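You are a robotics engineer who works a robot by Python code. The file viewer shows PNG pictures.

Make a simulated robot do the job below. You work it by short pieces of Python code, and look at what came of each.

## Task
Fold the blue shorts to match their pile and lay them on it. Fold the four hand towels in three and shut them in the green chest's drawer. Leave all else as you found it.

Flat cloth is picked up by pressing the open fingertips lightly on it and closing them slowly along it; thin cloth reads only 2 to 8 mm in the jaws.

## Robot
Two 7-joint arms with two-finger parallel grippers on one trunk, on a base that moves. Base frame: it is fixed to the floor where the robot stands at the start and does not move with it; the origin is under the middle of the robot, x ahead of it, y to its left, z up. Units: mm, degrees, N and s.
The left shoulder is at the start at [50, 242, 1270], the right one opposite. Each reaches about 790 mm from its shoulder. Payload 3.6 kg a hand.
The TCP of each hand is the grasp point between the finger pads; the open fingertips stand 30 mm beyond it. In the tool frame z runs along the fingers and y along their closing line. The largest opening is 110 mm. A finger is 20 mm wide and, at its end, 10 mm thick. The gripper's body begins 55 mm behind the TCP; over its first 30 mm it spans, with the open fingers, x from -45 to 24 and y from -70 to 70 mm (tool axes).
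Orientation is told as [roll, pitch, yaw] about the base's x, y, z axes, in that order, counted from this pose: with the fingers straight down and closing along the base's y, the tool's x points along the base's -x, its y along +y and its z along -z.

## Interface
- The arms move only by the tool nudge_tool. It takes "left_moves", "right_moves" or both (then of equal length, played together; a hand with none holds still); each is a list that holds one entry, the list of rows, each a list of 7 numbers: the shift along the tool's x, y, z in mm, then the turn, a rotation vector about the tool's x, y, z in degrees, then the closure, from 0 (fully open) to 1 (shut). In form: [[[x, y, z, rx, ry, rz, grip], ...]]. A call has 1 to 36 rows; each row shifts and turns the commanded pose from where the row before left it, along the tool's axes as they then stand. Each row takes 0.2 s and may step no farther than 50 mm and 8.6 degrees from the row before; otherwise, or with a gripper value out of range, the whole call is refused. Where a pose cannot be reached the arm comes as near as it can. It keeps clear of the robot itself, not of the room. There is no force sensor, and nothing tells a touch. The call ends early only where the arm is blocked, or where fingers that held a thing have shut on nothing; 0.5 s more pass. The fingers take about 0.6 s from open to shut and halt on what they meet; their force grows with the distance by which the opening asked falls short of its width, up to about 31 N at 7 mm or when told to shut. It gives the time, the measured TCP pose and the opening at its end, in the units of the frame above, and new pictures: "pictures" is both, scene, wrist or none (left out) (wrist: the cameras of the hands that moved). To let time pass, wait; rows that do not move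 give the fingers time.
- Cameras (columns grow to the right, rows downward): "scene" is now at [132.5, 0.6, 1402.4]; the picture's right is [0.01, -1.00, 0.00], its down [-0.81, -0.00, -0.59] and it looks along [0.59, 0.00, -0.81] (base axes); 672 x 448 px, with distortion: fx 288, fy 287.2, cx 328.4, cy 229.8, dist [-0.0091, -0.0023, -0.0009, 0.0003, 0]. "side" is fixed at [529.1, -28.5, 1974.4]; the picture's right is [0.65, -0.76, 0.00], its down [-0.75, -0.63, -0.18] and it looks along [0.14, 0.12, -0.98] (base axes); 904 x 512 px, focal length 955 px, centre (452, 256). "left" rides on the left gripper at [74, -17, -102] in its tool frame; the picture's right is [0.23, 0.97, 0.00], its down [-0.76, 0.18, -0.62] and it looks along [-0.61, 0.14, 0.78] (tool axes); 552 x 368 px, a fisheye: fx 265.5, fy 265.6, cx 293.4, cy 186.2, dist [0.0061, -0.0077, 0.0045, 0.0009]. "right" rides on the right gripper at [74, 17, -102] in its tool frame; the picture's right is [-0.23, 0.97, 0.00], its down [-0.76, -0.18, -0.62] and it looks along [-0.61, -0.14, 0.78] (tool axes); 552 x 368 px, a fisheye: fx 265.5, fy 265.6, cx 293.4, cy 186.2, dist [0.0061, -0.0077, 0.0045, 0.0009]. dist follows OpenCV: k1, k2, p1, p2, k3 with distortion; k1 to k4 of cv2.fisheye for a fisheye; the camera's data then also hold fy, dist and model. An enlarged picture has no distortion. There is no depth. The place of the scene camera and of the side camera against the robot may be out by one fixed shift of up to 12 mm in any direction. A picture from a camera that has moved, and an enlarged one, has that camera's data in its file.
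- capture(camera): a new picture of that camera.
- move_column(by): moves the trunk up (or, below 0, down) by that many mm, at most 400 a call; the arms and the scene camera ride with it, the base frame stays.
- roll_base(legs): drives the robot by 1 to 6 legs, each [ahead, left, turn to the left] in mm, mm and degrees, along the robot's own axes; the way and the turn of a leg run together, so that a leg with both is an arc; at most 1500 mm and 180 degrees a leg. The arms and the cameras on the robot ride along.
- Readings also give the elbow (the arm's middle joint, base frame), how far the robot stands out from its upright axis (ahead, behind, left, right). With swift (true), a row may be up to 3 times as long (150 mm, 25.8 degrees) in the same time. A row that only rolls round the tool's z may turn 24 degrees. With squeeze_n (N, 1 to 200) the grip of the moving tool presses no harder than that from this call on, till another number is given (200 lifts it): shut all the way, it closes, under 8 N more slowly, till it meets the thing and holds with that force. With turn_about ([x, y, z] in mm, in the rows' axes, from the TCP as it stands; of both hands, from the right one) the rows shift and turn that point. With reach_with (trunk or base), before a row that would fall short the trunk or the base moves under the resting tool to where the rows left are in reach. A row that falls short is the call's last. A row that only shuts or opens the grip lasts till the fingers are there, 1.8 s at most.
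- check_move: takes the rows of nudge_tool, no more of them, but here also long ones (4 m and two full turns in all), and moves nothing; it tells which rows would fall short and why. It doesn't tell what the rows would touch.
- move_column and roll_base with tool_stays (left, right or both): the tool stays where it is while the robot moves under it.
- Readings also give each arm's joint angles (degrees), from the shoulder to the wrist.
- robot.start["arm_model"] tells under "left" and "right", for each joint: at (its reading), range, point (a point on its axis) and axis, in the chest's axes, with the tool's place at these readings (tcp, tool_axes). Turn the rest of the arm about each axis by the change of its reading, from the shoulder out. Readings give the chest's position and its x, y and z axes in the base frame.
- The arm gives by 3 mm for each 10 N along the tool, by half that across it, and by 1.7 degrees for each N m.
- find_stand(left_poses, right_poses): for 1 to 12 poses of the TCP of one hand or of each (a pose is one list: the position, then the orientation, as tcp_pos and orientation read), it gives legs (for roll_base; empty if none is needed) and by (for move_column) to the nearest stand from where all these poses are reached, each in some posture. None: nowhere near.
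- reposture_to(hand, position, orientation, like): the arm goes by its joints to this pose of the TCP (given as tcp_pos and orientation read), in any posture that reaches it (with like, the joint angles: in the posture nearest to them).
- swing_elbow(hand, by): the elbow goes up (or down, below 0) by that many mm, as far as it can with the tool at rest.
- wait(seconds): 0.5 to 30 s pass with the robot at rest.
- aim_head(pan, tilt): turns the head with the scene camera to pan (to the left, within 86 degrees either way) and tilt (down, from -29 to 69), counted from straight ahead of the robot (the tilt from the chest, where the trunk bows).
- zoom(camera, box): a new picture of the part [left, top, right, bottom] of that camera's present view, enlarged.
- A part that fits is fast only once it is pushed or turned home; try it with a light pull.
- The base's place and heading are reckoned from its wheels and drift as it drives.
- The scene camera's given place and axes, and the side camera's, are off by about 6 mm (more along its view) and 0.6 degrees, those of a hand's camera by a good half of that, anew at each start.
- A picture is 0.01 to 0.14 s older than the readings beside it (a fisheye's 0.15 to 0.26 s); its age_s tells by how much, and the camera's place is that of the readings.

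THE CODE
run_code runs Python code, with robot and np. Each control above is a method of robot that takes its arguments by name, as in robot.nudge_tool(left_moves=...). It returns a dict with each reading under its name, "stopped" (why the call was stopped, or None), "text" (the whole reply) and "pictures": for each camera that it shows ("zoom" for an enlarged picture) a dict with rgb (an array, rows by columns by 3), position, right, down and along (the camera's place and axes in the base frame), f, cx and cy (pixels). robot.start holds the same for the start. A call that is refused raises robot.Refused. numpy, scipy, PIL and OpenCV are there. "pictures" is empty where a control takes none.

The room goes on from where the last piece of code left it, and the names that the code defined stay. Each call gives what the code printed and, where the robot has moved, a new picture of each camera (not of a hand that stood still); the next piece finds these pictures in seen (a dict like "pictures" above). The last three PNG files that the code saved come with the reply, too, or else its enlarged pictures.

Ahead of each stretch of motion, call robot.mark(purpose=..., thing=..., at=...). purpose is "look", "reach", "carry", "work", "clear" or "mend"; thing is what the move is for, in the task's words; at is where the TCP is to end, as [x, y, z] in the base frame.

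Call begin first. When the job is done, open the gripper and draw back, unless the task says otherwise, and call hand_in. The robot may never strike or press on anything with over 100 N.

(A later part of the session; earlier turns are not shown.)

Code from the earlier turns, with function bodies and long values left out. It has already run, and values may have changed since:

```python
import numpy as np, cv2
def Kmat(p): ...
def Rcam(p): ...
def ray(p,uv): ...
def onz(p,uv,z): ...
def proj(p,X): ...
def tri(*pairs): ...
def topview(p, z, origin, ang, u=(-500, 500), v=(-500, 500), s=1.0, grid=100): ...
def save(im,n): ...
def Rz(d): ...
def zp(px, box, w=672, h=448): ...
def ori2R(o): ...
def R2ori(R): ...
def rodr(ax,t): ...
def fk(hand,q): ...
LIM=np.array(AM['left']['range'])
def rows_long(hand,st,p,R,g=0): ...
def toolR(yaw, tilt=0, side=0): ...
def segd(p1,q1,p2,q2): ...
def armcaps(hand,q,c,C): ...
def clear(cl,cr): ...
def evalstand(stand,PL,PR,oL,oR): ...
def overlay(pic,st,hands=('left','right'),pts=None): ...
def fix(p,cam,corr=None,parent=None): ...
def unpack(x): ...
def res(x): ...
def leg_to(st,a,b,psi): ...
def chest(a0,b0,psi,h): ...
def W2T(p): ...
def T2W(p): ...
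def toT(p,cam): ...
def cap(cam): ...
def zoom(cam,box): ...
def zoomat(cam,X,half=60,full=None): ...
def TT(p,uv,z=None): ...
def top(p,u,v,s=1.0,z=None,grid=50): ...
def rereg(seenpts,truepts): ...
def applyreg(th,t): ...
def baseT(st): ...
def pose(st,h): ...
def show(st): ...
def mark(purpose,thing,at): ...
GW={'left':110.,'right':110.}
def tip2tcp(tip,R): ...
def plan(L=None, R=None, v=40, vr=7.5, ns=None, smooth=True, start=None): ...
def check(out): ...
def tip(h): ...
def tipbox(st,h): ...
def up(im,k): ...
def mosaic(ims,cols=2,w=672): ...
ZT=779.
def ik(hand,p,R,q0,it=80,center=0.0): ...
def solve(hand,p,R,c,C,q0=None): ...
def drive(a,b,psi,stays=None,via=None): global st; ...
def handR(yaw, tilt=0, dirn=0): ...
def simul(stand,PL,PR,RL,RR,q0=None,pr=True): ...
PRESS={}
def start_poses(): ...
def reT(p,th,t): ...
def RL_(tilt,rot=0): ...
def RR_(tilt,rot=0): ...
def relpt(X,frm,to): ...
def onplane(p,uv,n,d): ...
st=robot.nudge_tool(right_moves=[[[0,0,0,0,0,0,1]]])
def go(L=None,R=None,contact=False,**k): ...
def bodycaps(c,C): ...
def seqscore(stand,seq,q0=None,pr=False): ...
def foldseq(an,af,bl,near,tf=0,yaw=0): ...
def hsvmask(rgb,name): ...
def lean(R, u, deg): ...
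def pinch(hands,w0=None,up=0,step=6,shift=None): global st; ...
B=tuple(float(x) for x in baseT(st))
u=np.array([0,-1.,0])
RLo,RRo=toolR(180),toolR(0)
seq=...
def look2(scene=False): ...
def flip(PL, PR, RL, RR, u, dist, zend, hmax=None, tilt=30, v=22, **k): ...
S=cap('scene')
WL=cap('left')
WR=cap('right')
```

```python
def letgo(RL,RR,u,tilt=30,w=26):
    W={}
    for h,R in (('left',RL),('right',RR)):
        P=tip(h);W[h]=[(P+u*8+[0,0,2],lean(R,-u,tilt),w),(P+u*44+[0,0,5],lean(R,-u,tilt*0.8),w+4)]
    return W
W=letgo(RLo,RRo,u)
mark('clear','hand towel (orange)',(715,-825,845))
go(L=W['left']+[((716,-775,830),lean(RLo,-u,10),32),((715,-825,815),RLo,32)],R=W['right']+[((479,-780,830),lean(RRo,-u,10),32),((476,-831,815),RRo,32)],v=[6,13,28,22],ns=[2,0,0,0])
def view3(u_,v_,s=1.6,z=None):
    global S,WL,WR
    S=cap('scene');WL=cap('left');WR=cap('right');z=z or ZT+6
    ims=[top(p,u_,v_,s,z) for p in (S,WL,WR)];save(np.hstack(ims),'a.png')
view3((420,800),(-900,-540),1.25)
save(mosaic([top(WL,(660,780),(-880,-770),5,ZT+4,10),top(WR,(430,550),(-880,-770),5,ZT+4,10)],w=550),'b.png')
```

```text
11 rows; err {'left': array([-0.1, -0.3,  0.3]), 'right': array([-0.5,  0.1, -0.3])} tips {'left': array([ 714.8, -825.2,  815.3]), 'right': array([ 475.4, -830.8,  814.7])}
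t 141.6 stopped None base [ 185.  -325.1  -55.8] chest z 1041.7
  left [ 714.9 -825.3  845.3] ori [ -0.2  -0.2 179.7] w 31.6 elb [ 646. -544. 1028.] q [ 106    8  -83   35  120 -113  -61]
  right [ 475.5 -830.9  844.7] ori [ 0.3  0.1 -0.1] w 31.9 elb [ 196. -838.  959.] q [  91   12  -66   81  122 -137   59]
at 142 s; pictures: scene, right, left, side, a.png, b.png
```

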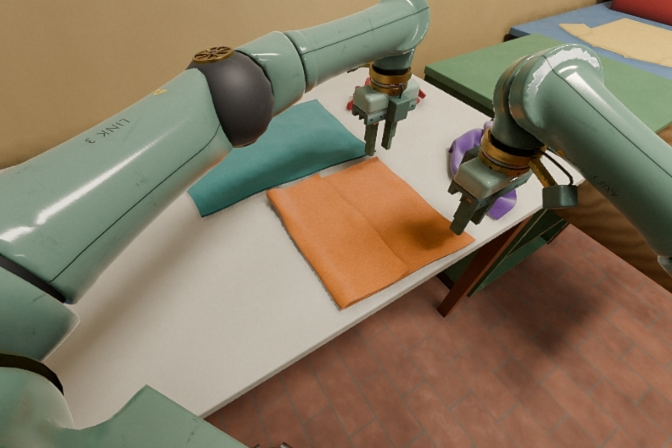

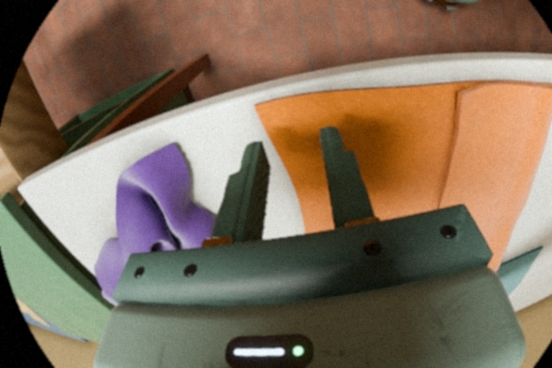

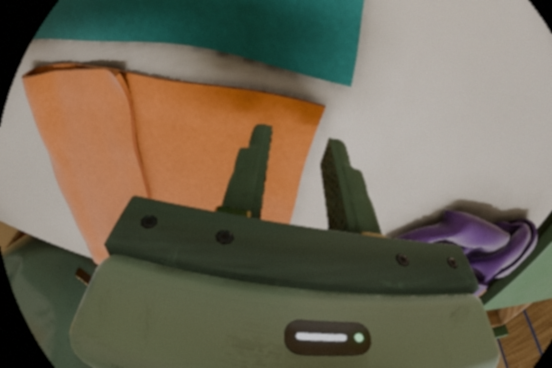

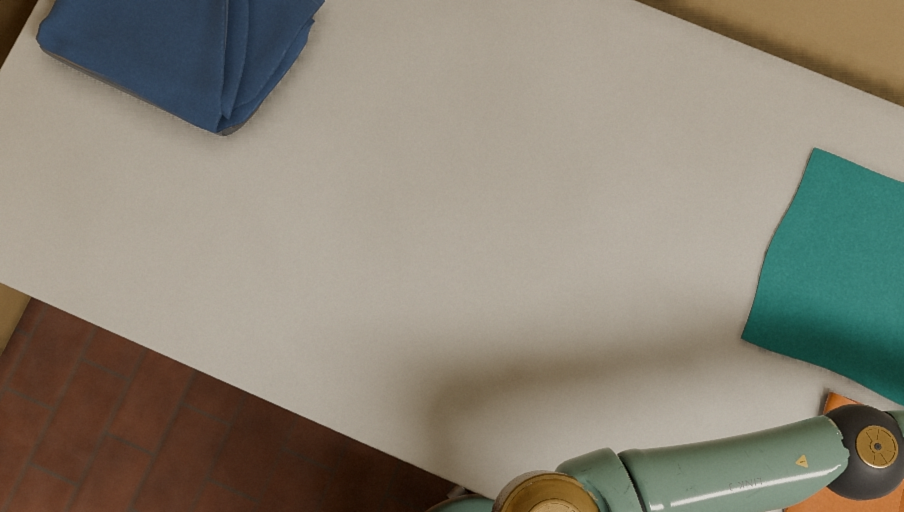

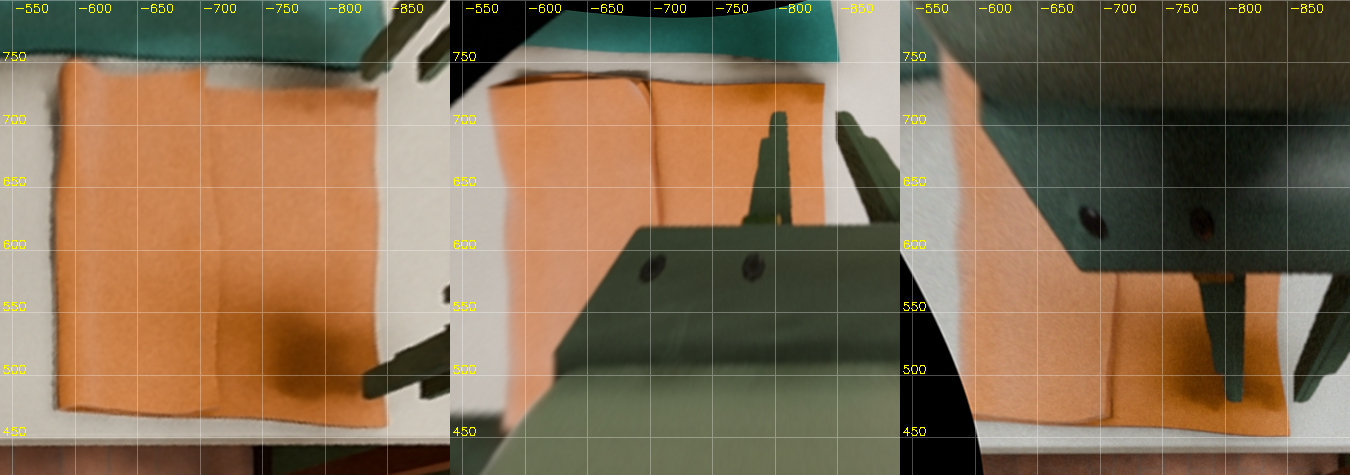

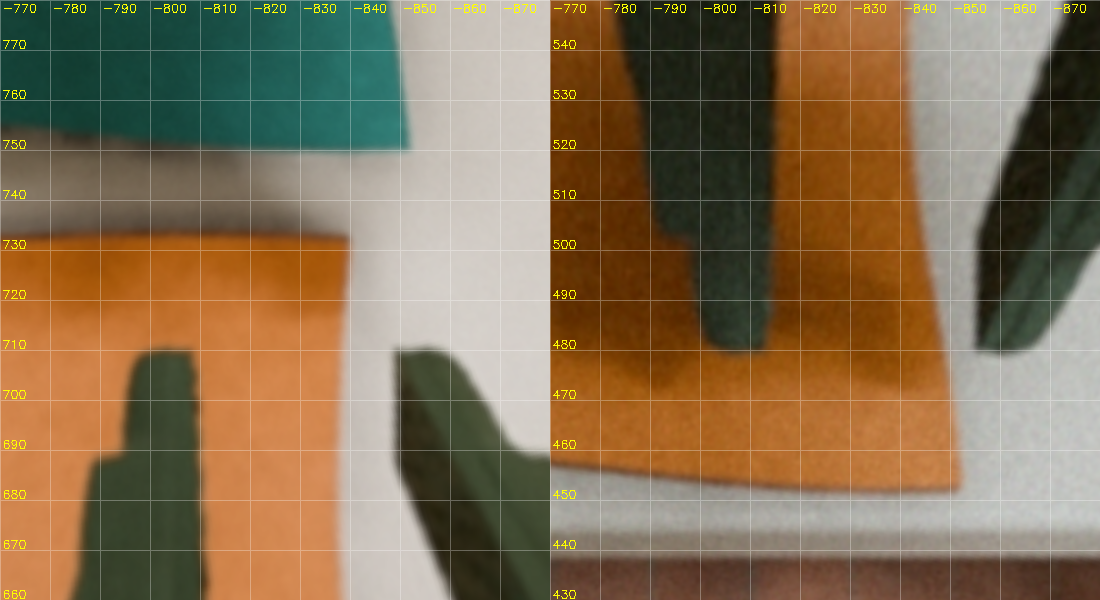

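```python
u=np.array([0,1.,0])
mark('reach','hand towel (orange)',(714,-819,812))
go(L=[((714,-819,794),RLo,32),((714,-819,781),None)],R=[((472,-830,794),RRo,32),((472,-830,779),None)],v=[14,8],contact=True)
pinch(['left','right'],shift=u*12,step=5)
assert min(st['left_grip_width'],st['right_grip_width'])>2.5
def flipto(EL,ER,RL,RR,u,hmax=None,tilt=30,v=22,**k):
    W={}
    for h,E,R in (('left',EL,RL),('right',ER,RR)):
        P=tip(h);E=np.array(E,float);d=np.linalg.norm((E-P)[:2]);H=hmax or 0.42*d
        W[h]=[(np.r_[(P+(E-P)*f)[:2],z],lean(R,-u,tilt*t)) for f,z,t in ((0.14,P[2]+0.62*H,0.15),(0.5,P[2]+H,0.5),(0.84,E[2]+0.5*H,0.85),(1,E[2],1))]
    go(L=W['left'],R=W['right'],v=v,**k)
mark('work','hand towel (orange)',(718,-618,832))
flipto((719,-632,807),(481,-626,805),RLo,RRo,u)
view3((420,800),(-850,-490),1.25)
```

```text
4 rows; err {'left': array([0.2, 0.4, 1.5]), 'right': array([0.4, 0.6, 3.4])} tips {'left': array([ 714.2, -818.8,  782.5]), 'right': array([ 472.4, -829.6,  782.4])}
t 142.8 stopped None base [ 185.  -325.1  -55.8] chest z 1042.1
  left [ 714.2 -818.6  812.5] ori [   0.4    0.1 -179.8] w 31.6 elb [ 659. -533. 1009.] q [ 102   11  -83   41  117 -108  -60]
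  right [ 472.4 -829.4  812.4] ori [-0.4 -0.1 -0.1] w 31.9 elb [ 191. -833.  935.] q [  87   12  -65   82  115 -134   56]
press {'left': array([ 1.6,  1.2, -0.3]), 'right': array([-0.4,  0.6, -3.5])} w {'left': 6.8, 'right': 8.4} tips {'left': array([ 712.6, -808.1,  782.8]), 'right': array([ 472.5, -818.9,  782.5])} None
14 rows; err {'left': array([ 0.5, -0.8, -0.1]), 'right': array([0.1, 0.6, 2. ])} tips {'left': array([ 719.5, -632.5,  806.8]), 'right': array([ 481.1, -625.3,  806.9])}
t 148.6 stopped None base [ 185.  -325.1  -55.8] chest z 1041.5
  left [ 719.5 -617.8  832.9] ori [ 29.4  -0.1 179.9] w 2.8 elb [ 762. -238.  999.] q [ 88  71 -74 120  96 -73 -54]
  right [ 481.1 -610.4  833. ] ori [-29.6   0.   -0.2] w 4.0 elb [ 313. -748. 1045.] q [ 110  -15  -98  100  126 -135  110]
at 149 s; pictures: scene, right, left, side, a.png
```

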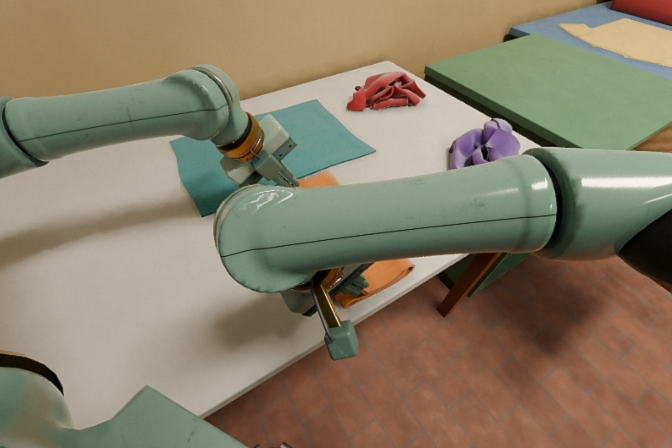

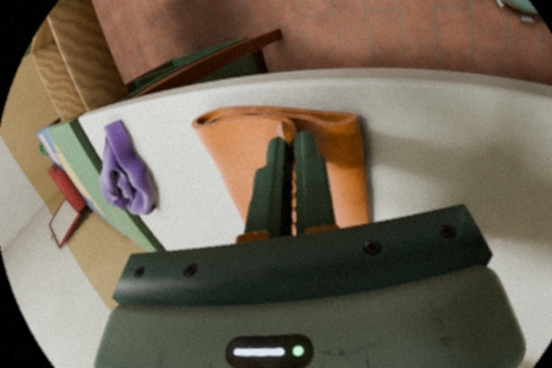

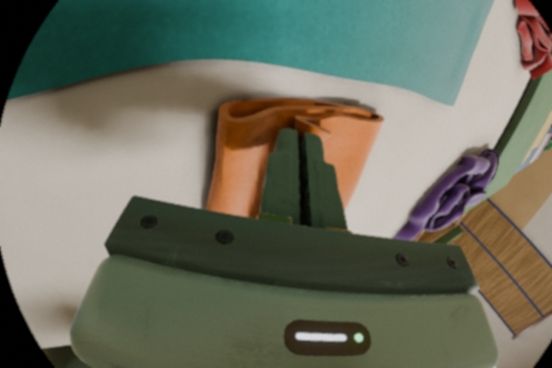

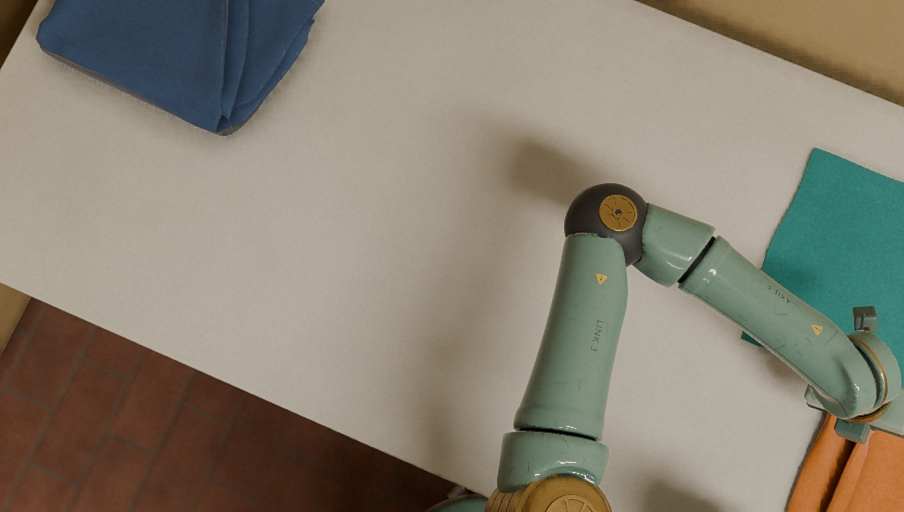

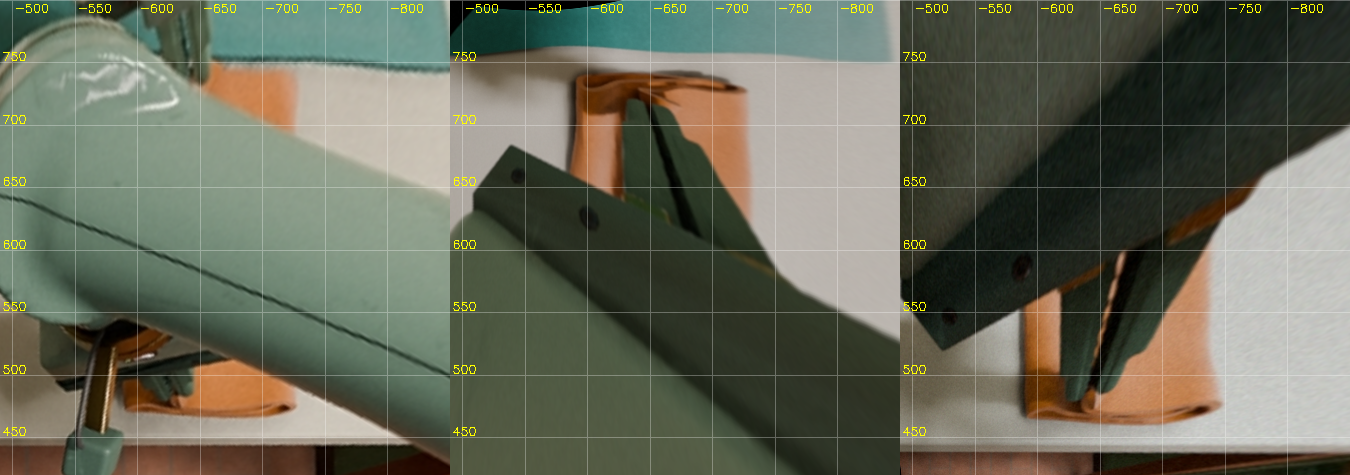

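```python
def letgo(RL,RR,u,tilt=30,w=26,up=5):
    W={}
    for h,R in (('left',RL),('right',RR)):
        P=tip(h);W[h]=[(P+u*8+[0,0,3],lean(R,-u,tilt),w),(P+u*42+[0,0,up],lean(R,-u,tilt*0.8),w+4)]
    return W
W=letgo(RLo,RRo,u,up=8)
ea=np.array([1.,0,0]);eb=np.array([0,1.,0])
RLp=lean(toolR(-90),-ea,7);RRp=lean(toolR(90),ea,7)
B=tuple(float(x) for x in baseT(st))
print(seqscore((*B,-230),[((720,-620,850),toolR(-140),(482,-620,850),toolR(40)),((720,-652,785),RLp,(482,-652,785),RRp)],pr=True))
mark('clear','hand towel (orange)',(720,-652,860))
go(L=W['left']+[((722,-612,850),lean(toolR(-150),-u,8),40),((720,-652,830),RLp,46)],R=W['right']+[((480,-612,850),lean(toolR(30),-u,8),40),((482,-652,830),RRp,46)],v=[6,13,28,22],ns=[2,0,0,0])
view3((420,800),(-850,-490),1.25,ZT+12)
save(mosaic([top(WL,(660,780),(-740,-570),3.5,ZT+10,10),top(WR,(430,550),(-740,-570),3.5,ZT+10,10)],w=595),'b.png')
```

```text
0 113 95 [ 109   54  -86  103  131 -117    4] [  95   -4  -73  100  135 -142   60] [ 768. -335. 1044.] [ 268. -791.  976.]
0 56 95 [ 105   48  -92   91  127 -102   40] [  70   -2  -61  106  123 -162   11] [ 762. -364. 1026.] [ 229. -759.  858.]
(0, 56, 95, 2, 858)
19 rows; err {'left': array([-0.1, -0.1, -0.9]), 'right': array([ 0.7, -0.4,  0.2])} tips {'left': array([ 719.9, -652. ,  829.1]), 'right': array([ 482.6, -652.4,  830.2])}
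t 152.8 stopped None base [ 185.  -325.1  -55.8] chest z 1041.0
  left [ 723.5 -652.1  858.9] ori [ -7.    0.1 -89.9] w 45.9 elb [ 762. -363. 1049.] q [ 112   49  -93   92  134 -108   43]
  right [ 479.  -652.4  860. ] ori [-6.9 -0.1 90.3] w 46.2 elb [ 236. -806.  940.] q [  88    2  -69  106  124 -139    2]
at 153 s; pictures: scene, right, left, side, a.png, b.png
```

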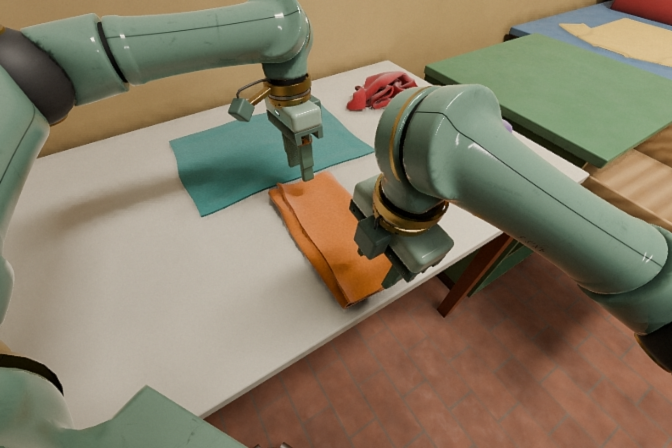

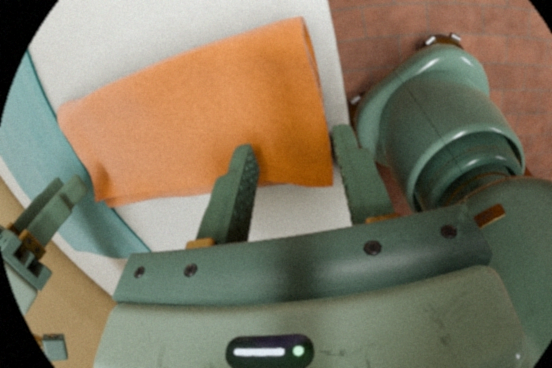

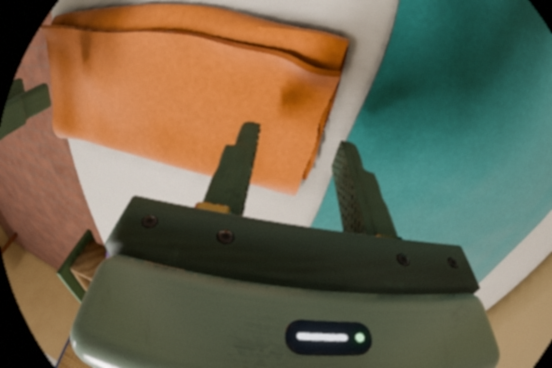

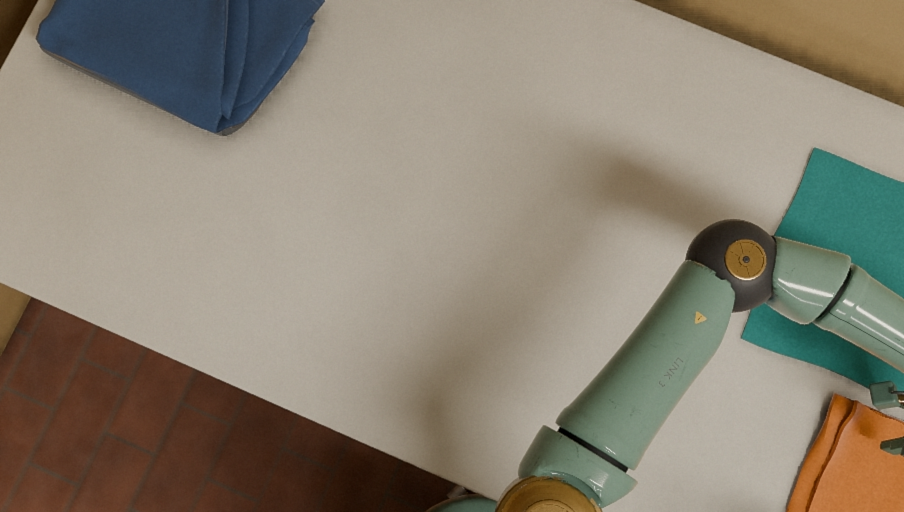

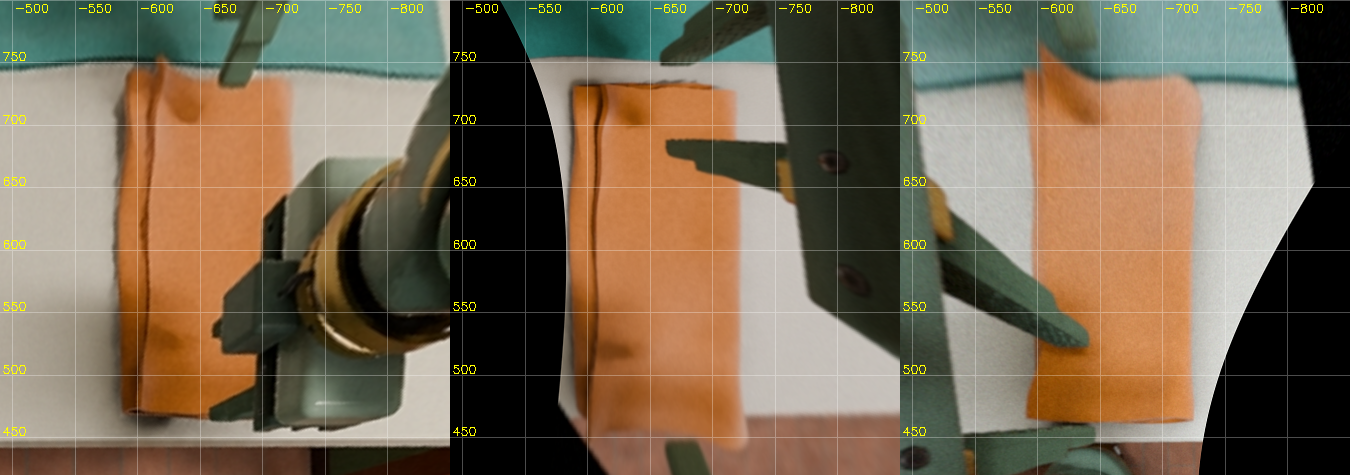

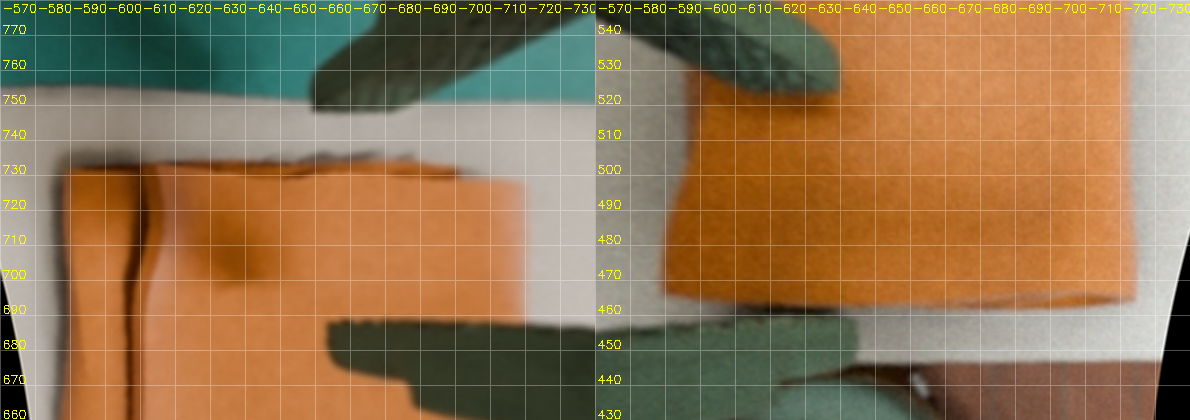

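```python
def sweep_pose(E,u,Rv,w,w0,zt,gap=3.5,th_stack=6):
    th=np.degrees(np.arcsin(th_stack/(w+8)));th=min(th,13);R=lean(Rv,u,th)
    inner=np.array([E[0],E[1],0.])+u*(w0-gap);t=np.radians(th)
    c=inner-u*(w/2)*np.cos(t); c[2]=zt+(w/2+7)*np.sin(t)
    return c,R
def sweep_down(spec,w0=46,press=3.5):
    W={}
    for h,(E,u_,Rv,zt) in spec.items():
        c,R=sweep_pose(E,u_,Rv,w0,w0,zt);W[h]=[(c+[0,0,14],R,w0),(c-[0,0,press],R,w0)]
    go(L=W.get('left'),R=W.get('right'),v=[18,8],contact=True)
def sweep_close(spec,w0=46,press=3.5):
    global st
    W={};ws=[40,34,28,22,17,12]
    for h,(E,u_,Rv,zt) in spec.items():
        W[h]=[]
        for w in ws:
            c,R=sweep_pose(E,u_,Rv,w,w0,zt);W[h].append((c-[0,0,press],R,w))
        W[h]+=[(None,None,0),(None,None,0)]
    go(L=W.get('left'),R=W.get('right'),v=20,contact=True,smooth=False)
spec={'left':((735,-656),-ea,toolR(-90),781.),'right':((462,-656),ea,toolR(90),780.3)}
mark('reach','hand towel (orange)',(716,-656,813))
sweep_down(spec)
look2()
```

```text
5 rows; err {'left': array([-0.2,  0. ,  4.8]), 'right': array([-0.1,  0.9,  3.5])} tips {'left': array([ 715.2, -656.2,  785.6]), 'right': array([ 481.8, -655.2,  783.6])}
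t 154.0 stopped None base [ 185.  -325.1  -55.8] chest z 1041.3
  left [ 718.5 -656.   815.4] ori [ -6.3  -0.4 -89.9] w 45.9 elb [ 761. -367. 1025.] q [ 106   48  -93   92  126 -102   41]
  right [ 478.2 -655.1  813.4] ori [-7.   0.2 89.8] w 46.2 elb [ 224. -792.  895.] q [  79    3  -69  106  114 -139   -2]
at 154 s; pictures: scene, right, left, side, a.png
```

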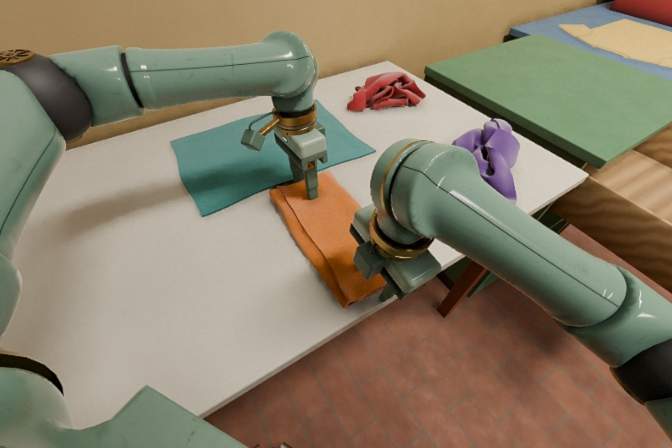

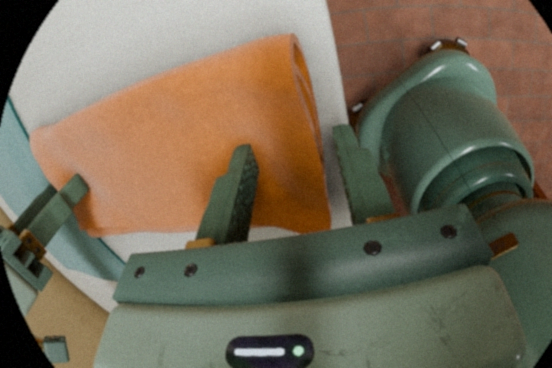

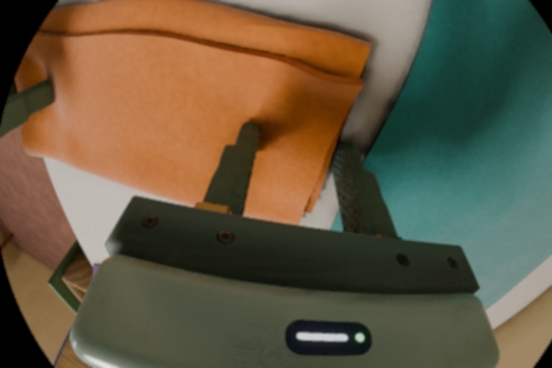

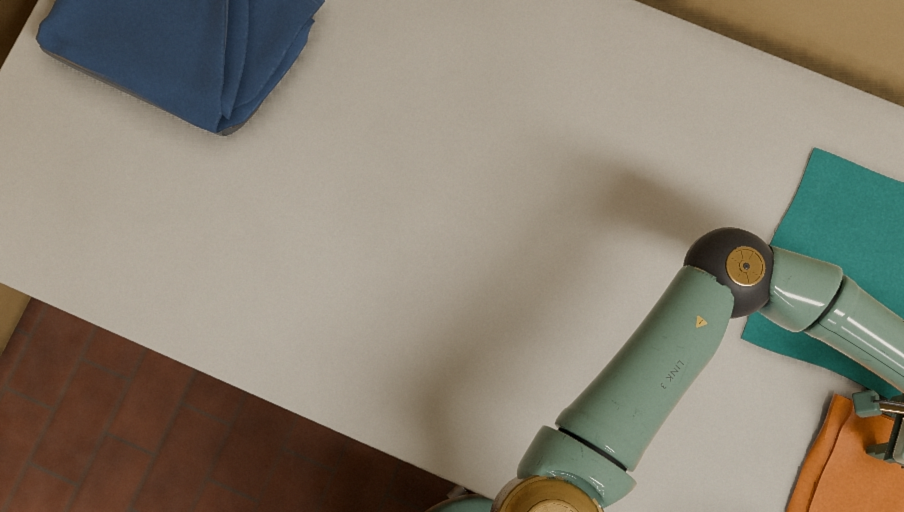

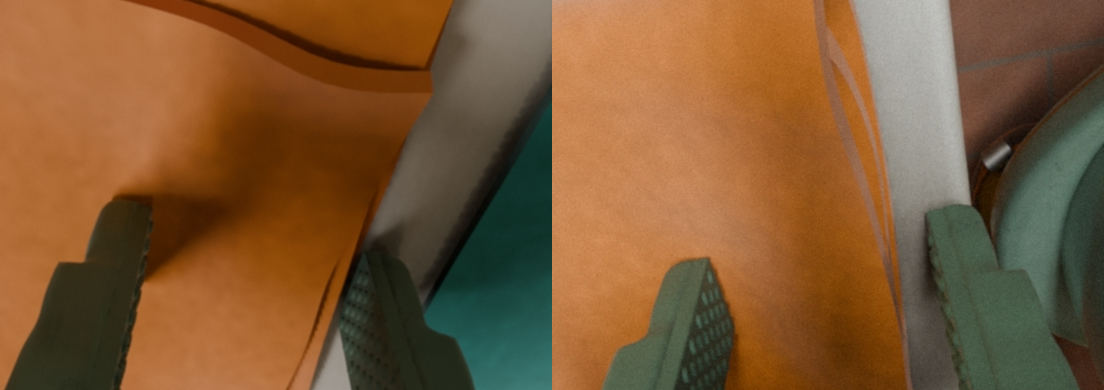

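```python
sweep_close(spec)
look2(True)
```

```text
8 rows; err {'left': array([-0.3, -0.1,  5.8]), 'right': array([-1.3,  0.5,  4.9])} tips {'left': array([ 698. , -656.1,  786.3]), 'right': array([ 497.2, -655.4,  784.6])}
t 156.0 stopped None base [ 185.  -325.1  -55.8] chest z 1042.2
  left [ 704.8 -656.1  815.5] ori [-13.1   0.1 -90. ] w 13.0 elb [ 760. -369. 1024.] q [ 105   47  -93   90  133 -101   38]
  right [ 490.6 -655.5  813.9] ori [-12.6  -0.1  90.1] w 13.0 elb [ 220. -781.  875.] q [  75    2  -66  107  106 -138   -7]
at 156 s; pictures: scene, right, left, side, a.png
```

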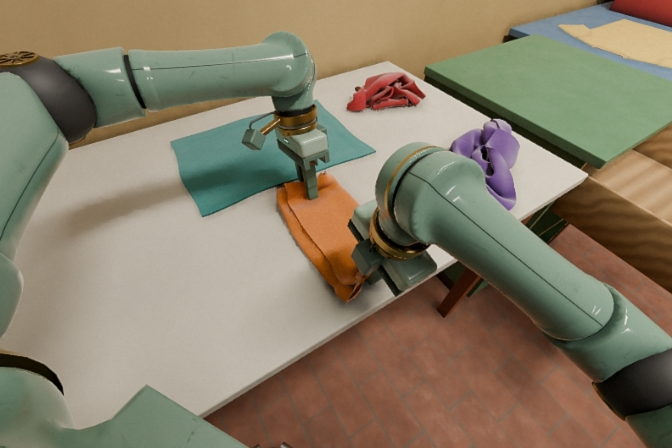

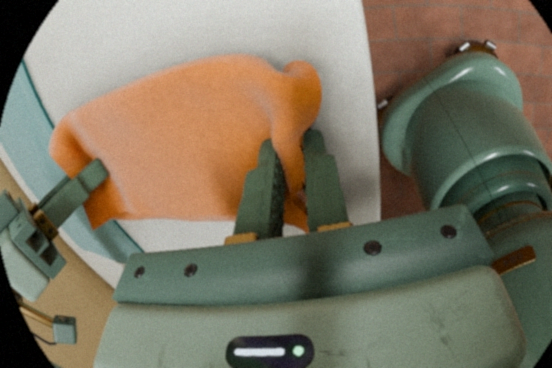

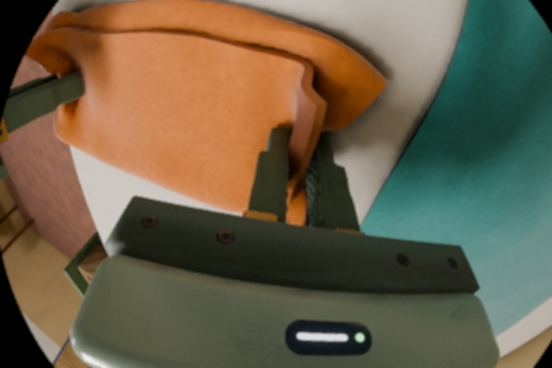

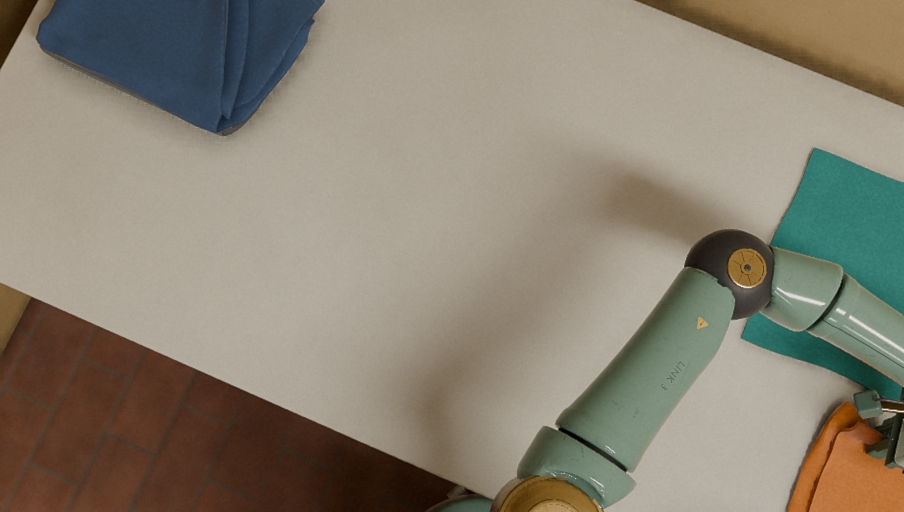

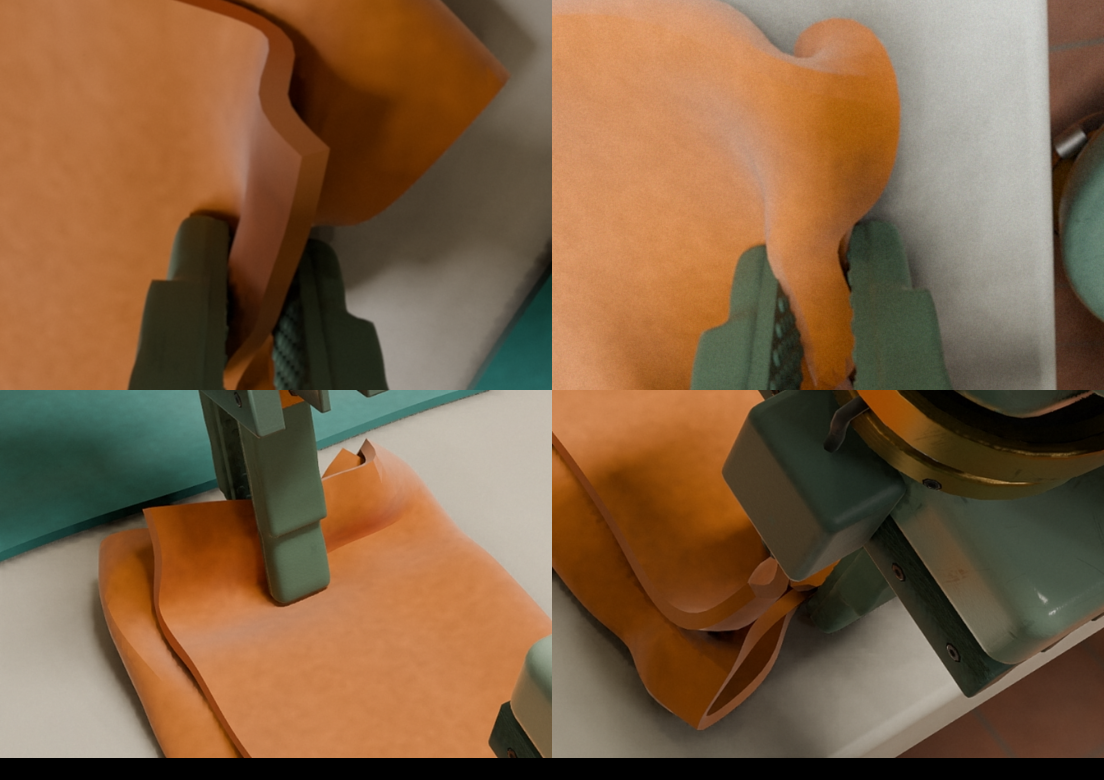

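```python
def relR(R,frm,to): return Rz(to[2]-frm[2])@R
DS=(-170,-1510,0)
def hammock(c,ang,sep,z,ln,yl=0,yr=180):
    # centre c, axis from right to left hand at heading ang
    e=Rz(ang)@ea
    PL=np.r_[(np.r_[c[:2],0]+e*sep/2)[:2],z];PR=np.r_[(np.r_[c[:2],0]-e*sep/2)[:2],z]
    return (PL,lean(toolR(ang-90+yl),-e,ln)),(PR,lean(toolR(ang-90+yr),e,ln))
B=tuple(float(x) for x in baseT(st));sep=204
cc=relpt((290,-1510,0),DS,B);print(cc)
c0=(tip('left')+tip('right'))/2
H=[hammock(c0,0,sep,825,20),hammock((c0+cc)/2,17,sep+2,870,28),hammock(cc,90+B[2],sep+2,890,30)]
print(seqscore((*B,-230),[(*l,*r) for l,r in H],pr=True))
H2=[hammock((290,-1510),90,sep,z,ln) for z,ln in ((890,30),(780,20),(625,13))]
print(seqscore((*DS,-230),[(*l,*r) for l,r in H+H2][3:],pr=True))
```

```text
[ 443.7 -705.5    0. ]
0 78 98 [ 108   48  -91   85  144 -106   36] [  76    4  -62  115  105 -137   -5] [ 762. -367. 1037.] [ 212. -792.  883.]
0 78 98 [112  54 -90 103 144 -92  58] [  70   20  -43  127  118 -135  -30] [ 767. -335. 1052.] [ 125. -824.  871.]
0 78 98 [117  53 -92 124 129 -74  89] [  68   31  -30  124  138 -137  -55] [ 766. -336. 1070.] [  60. -838.  879.]
(0, 78, 98, 17, 871)
0 123 155 [116  53 -91 124 129 -75  89] [  68   31  -30  124  138 -137  -55] [  167. -1036.  1066.] [  184. -1901.   879.]
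0 78 155 [ 108   46 -100  122  110  -73   95] [  54   27  -35  122  122 -144  -59] [  195. -1063.  1031.] [  148. -1877.   821.]
0 47 146 [  91   37 -107  109   88  -67   95] [  30    9  -25  109   81 -140  -92] [  211. -1104.   951.] [   51. -1791.   740.]
(0, 47, 146, 20, 740)
at 156 s; pictures: none, as the robot has not moved
```

```python
def swivel(hand,q,dz,c,C):
    q=np.array(q,float);p,R,pts,axs=fk(hand,q);z0=(C@pts[3])[2]
    for k in range(200):
        pp,RR,pts,axs=fk(hand,q);ze=(C@pts[3])[2]-z0
        if abs(ze-dz)<3: break
        J=np.r_[np.cross(axs,pp-pts).T,200*axs.T];n=np.linalg.svd(J)[2][-1]
        g=(C@(np.cross(axs[:3],pts[3]-pts[:3]).T@n[:3]))[2]
        q2=q+np.degrees(n)*0.02*np.sign(g)*np.sign(dz-ze)
        if (q2<LIM[:,0]+3).any() or (q2>LIM[:,1]-3).any() or abs(g)<3: break
        q=ik(hand,p,R,q2)[0]
    return q
c,C=chest(*DS,-230)
q={'left':np.array([117,53,-92,124,129,-74,89.]),'right':np.array([68,31,-30,124,138,-137,-55.])}
q['right']=swivel('right',q['right'],200,c,C)
print(seqscore((*DS,-230),[(*l,*r) for l,r in H2],q0=q,pr=True))
mark('carry','hand towel (orange)',H[-1][0][0])
go(L=[l for l,r in H],R=[r for l,r in H],v=[15,28,28])
```

```text
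0 123 155 [117  53 -92 124 129 -74  89] [120  53 -95 124 130 -72 -92] [  166. -1036.  1070.] [  165. -1983.  1078.]
0 78 155 [ 109   46 -101  122  110  -72   95] [ 111   46 -104  122  110  -70  -86] [  195. -1063.  1035.] [  197. -1955.  1045.]
0 47 155 [  92   37 -109  109   88  -65   95] [  94   36 -112  109   88  -63  -85] [  213. -1105.   955.] [  218. -1912.   964.]
(0, 47, 155, 20, 955)
11 rows; err {'left': array([-0.7,  0.6,  0.1]), 'right': array([0. , 0.3, 0.1])} tips {'left': array([ 528.2, -646.9,  890.1]), 'right': array([ 358.4, -763. ,  890.1])}
t 158.8 stopped None base [ 185.  -325.1  -55.8] chest z 1040.9
  left [ 540.6 -638.5  916.1] ori [-29.9  -0.2 -56. ] w 10.5 elb [ 766. -336. 1067.] q [117  53 -91 124 129 -76  89]
  right [ 346.1 -771.5  916.1] ori [-29.9  -0.2 124.2] w 12.1 elb [  57. -842.  884.] q [  69   32  -31  124  138 -135  -55]
at 159 s; pictures: scene, right, left, side
```

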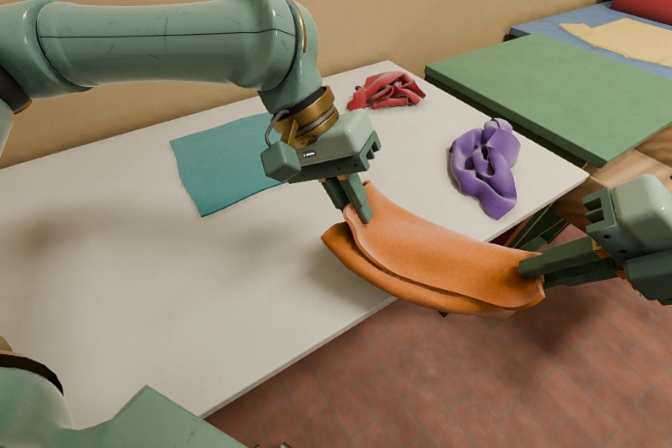

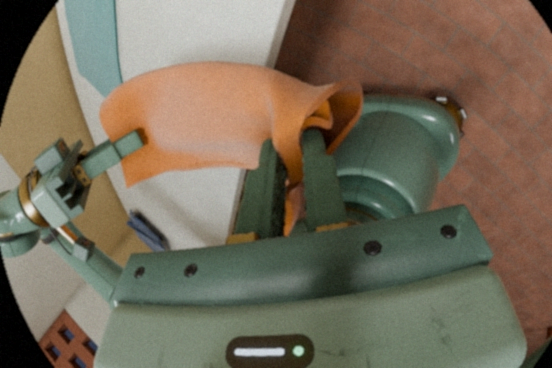

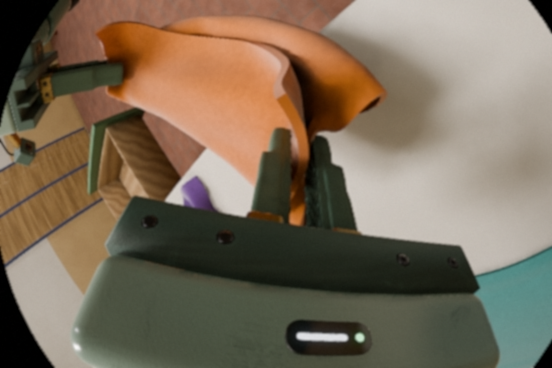

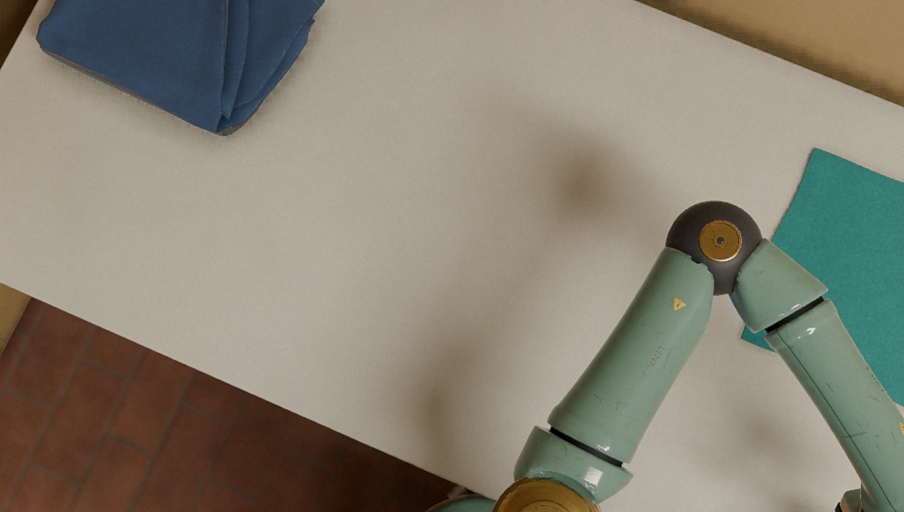

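```python
mark('carry','hand towel (orange)',(290,-1510,915))
st=robot.swing_elbow(hand='right',by=190)
robot.aim_head(pan=0,tilt=60)
drive(*DS)
```

```text
t 168.3 stopped None base [ -167.  -1502.9    -1.4] chest z 1041.5
  left [  298.1 -1396.1   915.9] ori [-29.9   0.2  -1.9] w 9.9 elb [  183. -1037.  1070.] q [118  53 -92 124 130 -75  88]
  right [  291.5 -1632.    915.8] ori [-30.   -0.2 178.4] w 11.2 elb [  159. -1985.  1075.] q [119  53 -94 124 130 -73 -92]
at 168 s; pictures: scene, right, left, side
```

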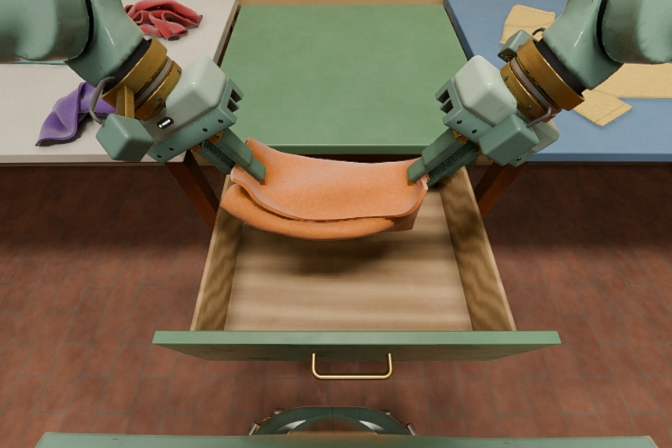

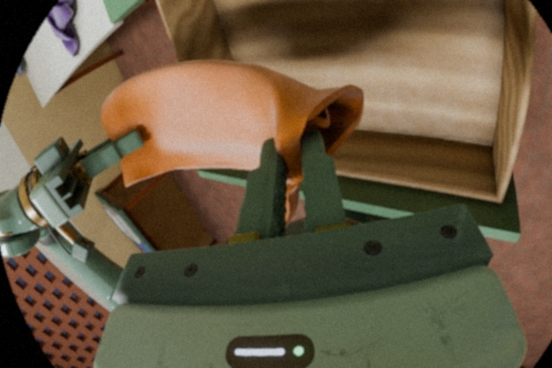

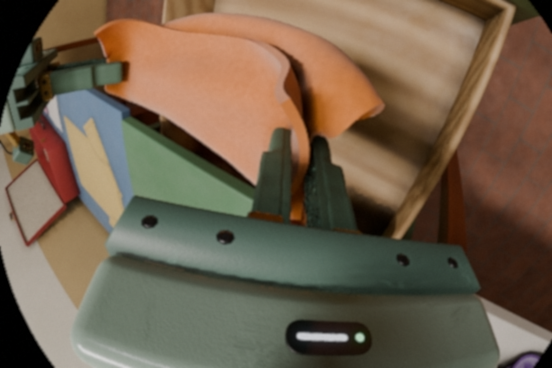

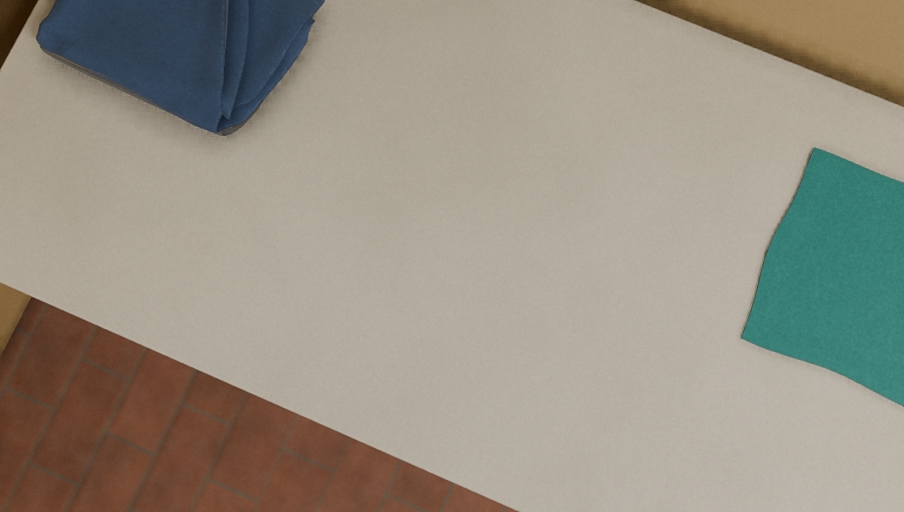

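```python
S=cap('scene');WL=cap('left');WR=cap('right')
Zh=zoom('scene',[140,280,580,448])
print('handle',TT(S,[(316,376),(388,375)],670.5))
print('front top corners',tri((S,(559,343)),(WR,(521,240))), tri((S,(152,343)),(WR,(197,174))))
print('side top R front',tri((S,(513,331)),(WR,(503,200))))
print('top', TT(S,[(152,343),(559,343),(157,332),(556,332)],768))
for zz in (600,610,620): print('floor',zz,TT(S,[(226,330),(472,330),(241,225),(447,225)],zz))
print('floor line WR',TT(WR,[(492,144),(400,135),(503,60)],600),TT(WR,[(492,144),(400,135),(503,60)],620))
print('side tops',TT(S,[(194,330),(513,330),(219,215),(478,215)],738))
print('chest top edge',TT(S,[(270,145),(410,145)],800))
```

```text
handle [[   83.9 -1480.8   670.5]
 [   83.4 -1592.7   670.5]]
front top corners (array([  111.9, -1814.4,   762.3]), [3.6, 3.6]) (array([  124.2, -1260.7,   760.9]), [3.3, 3.3])
side top R front (array([  135.5, -1782.9,   721.9]), [4.4, 4.4])
top [[  120.7 -1267.5   768. ]
 [  111.5 -1805.6   768. ]
 [  134.7 -1270.3   768. ]
 [  125.5 -1807.2   768. ]]
floor 600 [[  168.9 -1305.9   600. ]
 [  161.  -1775.4   600. ]
 [  403.3 -1303.2   600. ]
 [  395.4 -1779.3   600. ]]
floor 610 [[  167.  -1309.3   610. ]
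 [  159.2 -1770.6   610. ]
 [  397.3 -1306.7   610. ]
 [  389.5 -1774.4   610. ]]
floor 620 [[  165.  -1312.7   620. ]
 [  157.4 -1765.8   620. ]
 [  391.2 -1310.1   620. ]
 [  383.6 -1769.5   620. ]]
floor line WR [[  140.4 -1779.    600. ]
 [  138.2 -1619.8   600. ]
 [  276.6 -1783.    600. ]] [[  151.8 -1775.1   620. ]
 [  149.8 -1624.    620. ]
 [  281.2 -1778.9   620. ]]
side tops [[  142.7 -1306.4   738. ]
 [  134.8 -1768.4   738. ]
 [  341.4 -1308.5   738. ]
 [  333.7 -1771.9   738. ]]
chest top edge [[  449.3 -1401.4   800. ]
 [  445.1 -1652.1   800. ]]
at 169 s; pictures: 314_zoom.png
```

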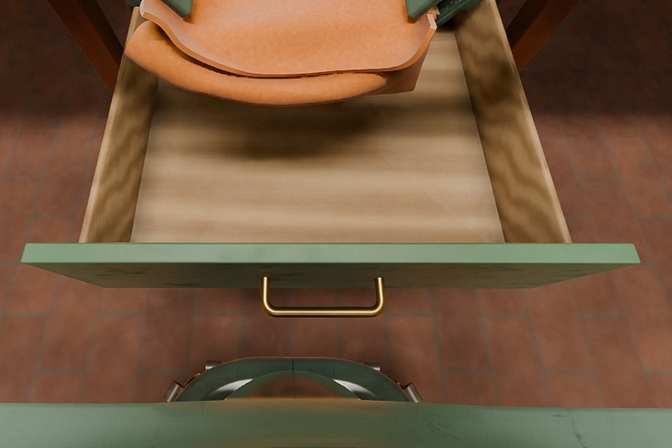

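```python
applyreg(0.95,np.r_[np.array([91,-1509.5])-Rz(0.95)[:2,:2]@np.array([83.7,-1537]),0]);show(st)
CS=(290,-1512)
H=[hammock(CS,90,s_,z,ln) for s_,z,ln in ((206,810,18),(206,700,10),(206,625,8),(206,609,8))]
mark('carry','hand towel (orange)',(290,-1405,640))
go(L=[l for l,r in H],R=[r for l,r in H],v=[28,32,22,8],contact=True)
```

```text
t 168.3 stopped None base [ -160.3 -1479.5    -0.4] chest z 1041.5
  left [  303.  -1365.1   915.9] ori [-29.9   0.2  -0.9] w 9.9 elb [  182. -1008.  1070.] q [118  53 -92 124 130 -75  88]
  right [  300.4 -1601.    915.8] ori [-30.   -0.2 179.4] w 11.2 elb [  174. -1956.  1075.] q [119  53 -94 124 130 -73 -92]
14 rows; err {'left': array([0.9, 0.9, 7.5]), 'right': array([-0.5,  0.8,  5.1])} tips {'left': array([  290.8, -1408.3,   616.5]), 'right': array([  289.6, -1614.1,   614.1])}
t 171.9 stopped None base [ -160.4 -1479.2    -0.4] chest z 1041.5
  left [  290.9 -1404.    646.2] ori [-8.4  0.1  0.3] w 9.0 elb [  250. -1117.   955.] q [  94   28 -112  108   88  -69  106]
  right [  289.5 -1618.3   643.8] ori [  -8.2    0.2 -179.9] w 11.2 elb [  218. -1895.   960.] q [  94   38 -112  111   86  -68  -82]
at 172 s; pictures: scene, right, left, side
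```

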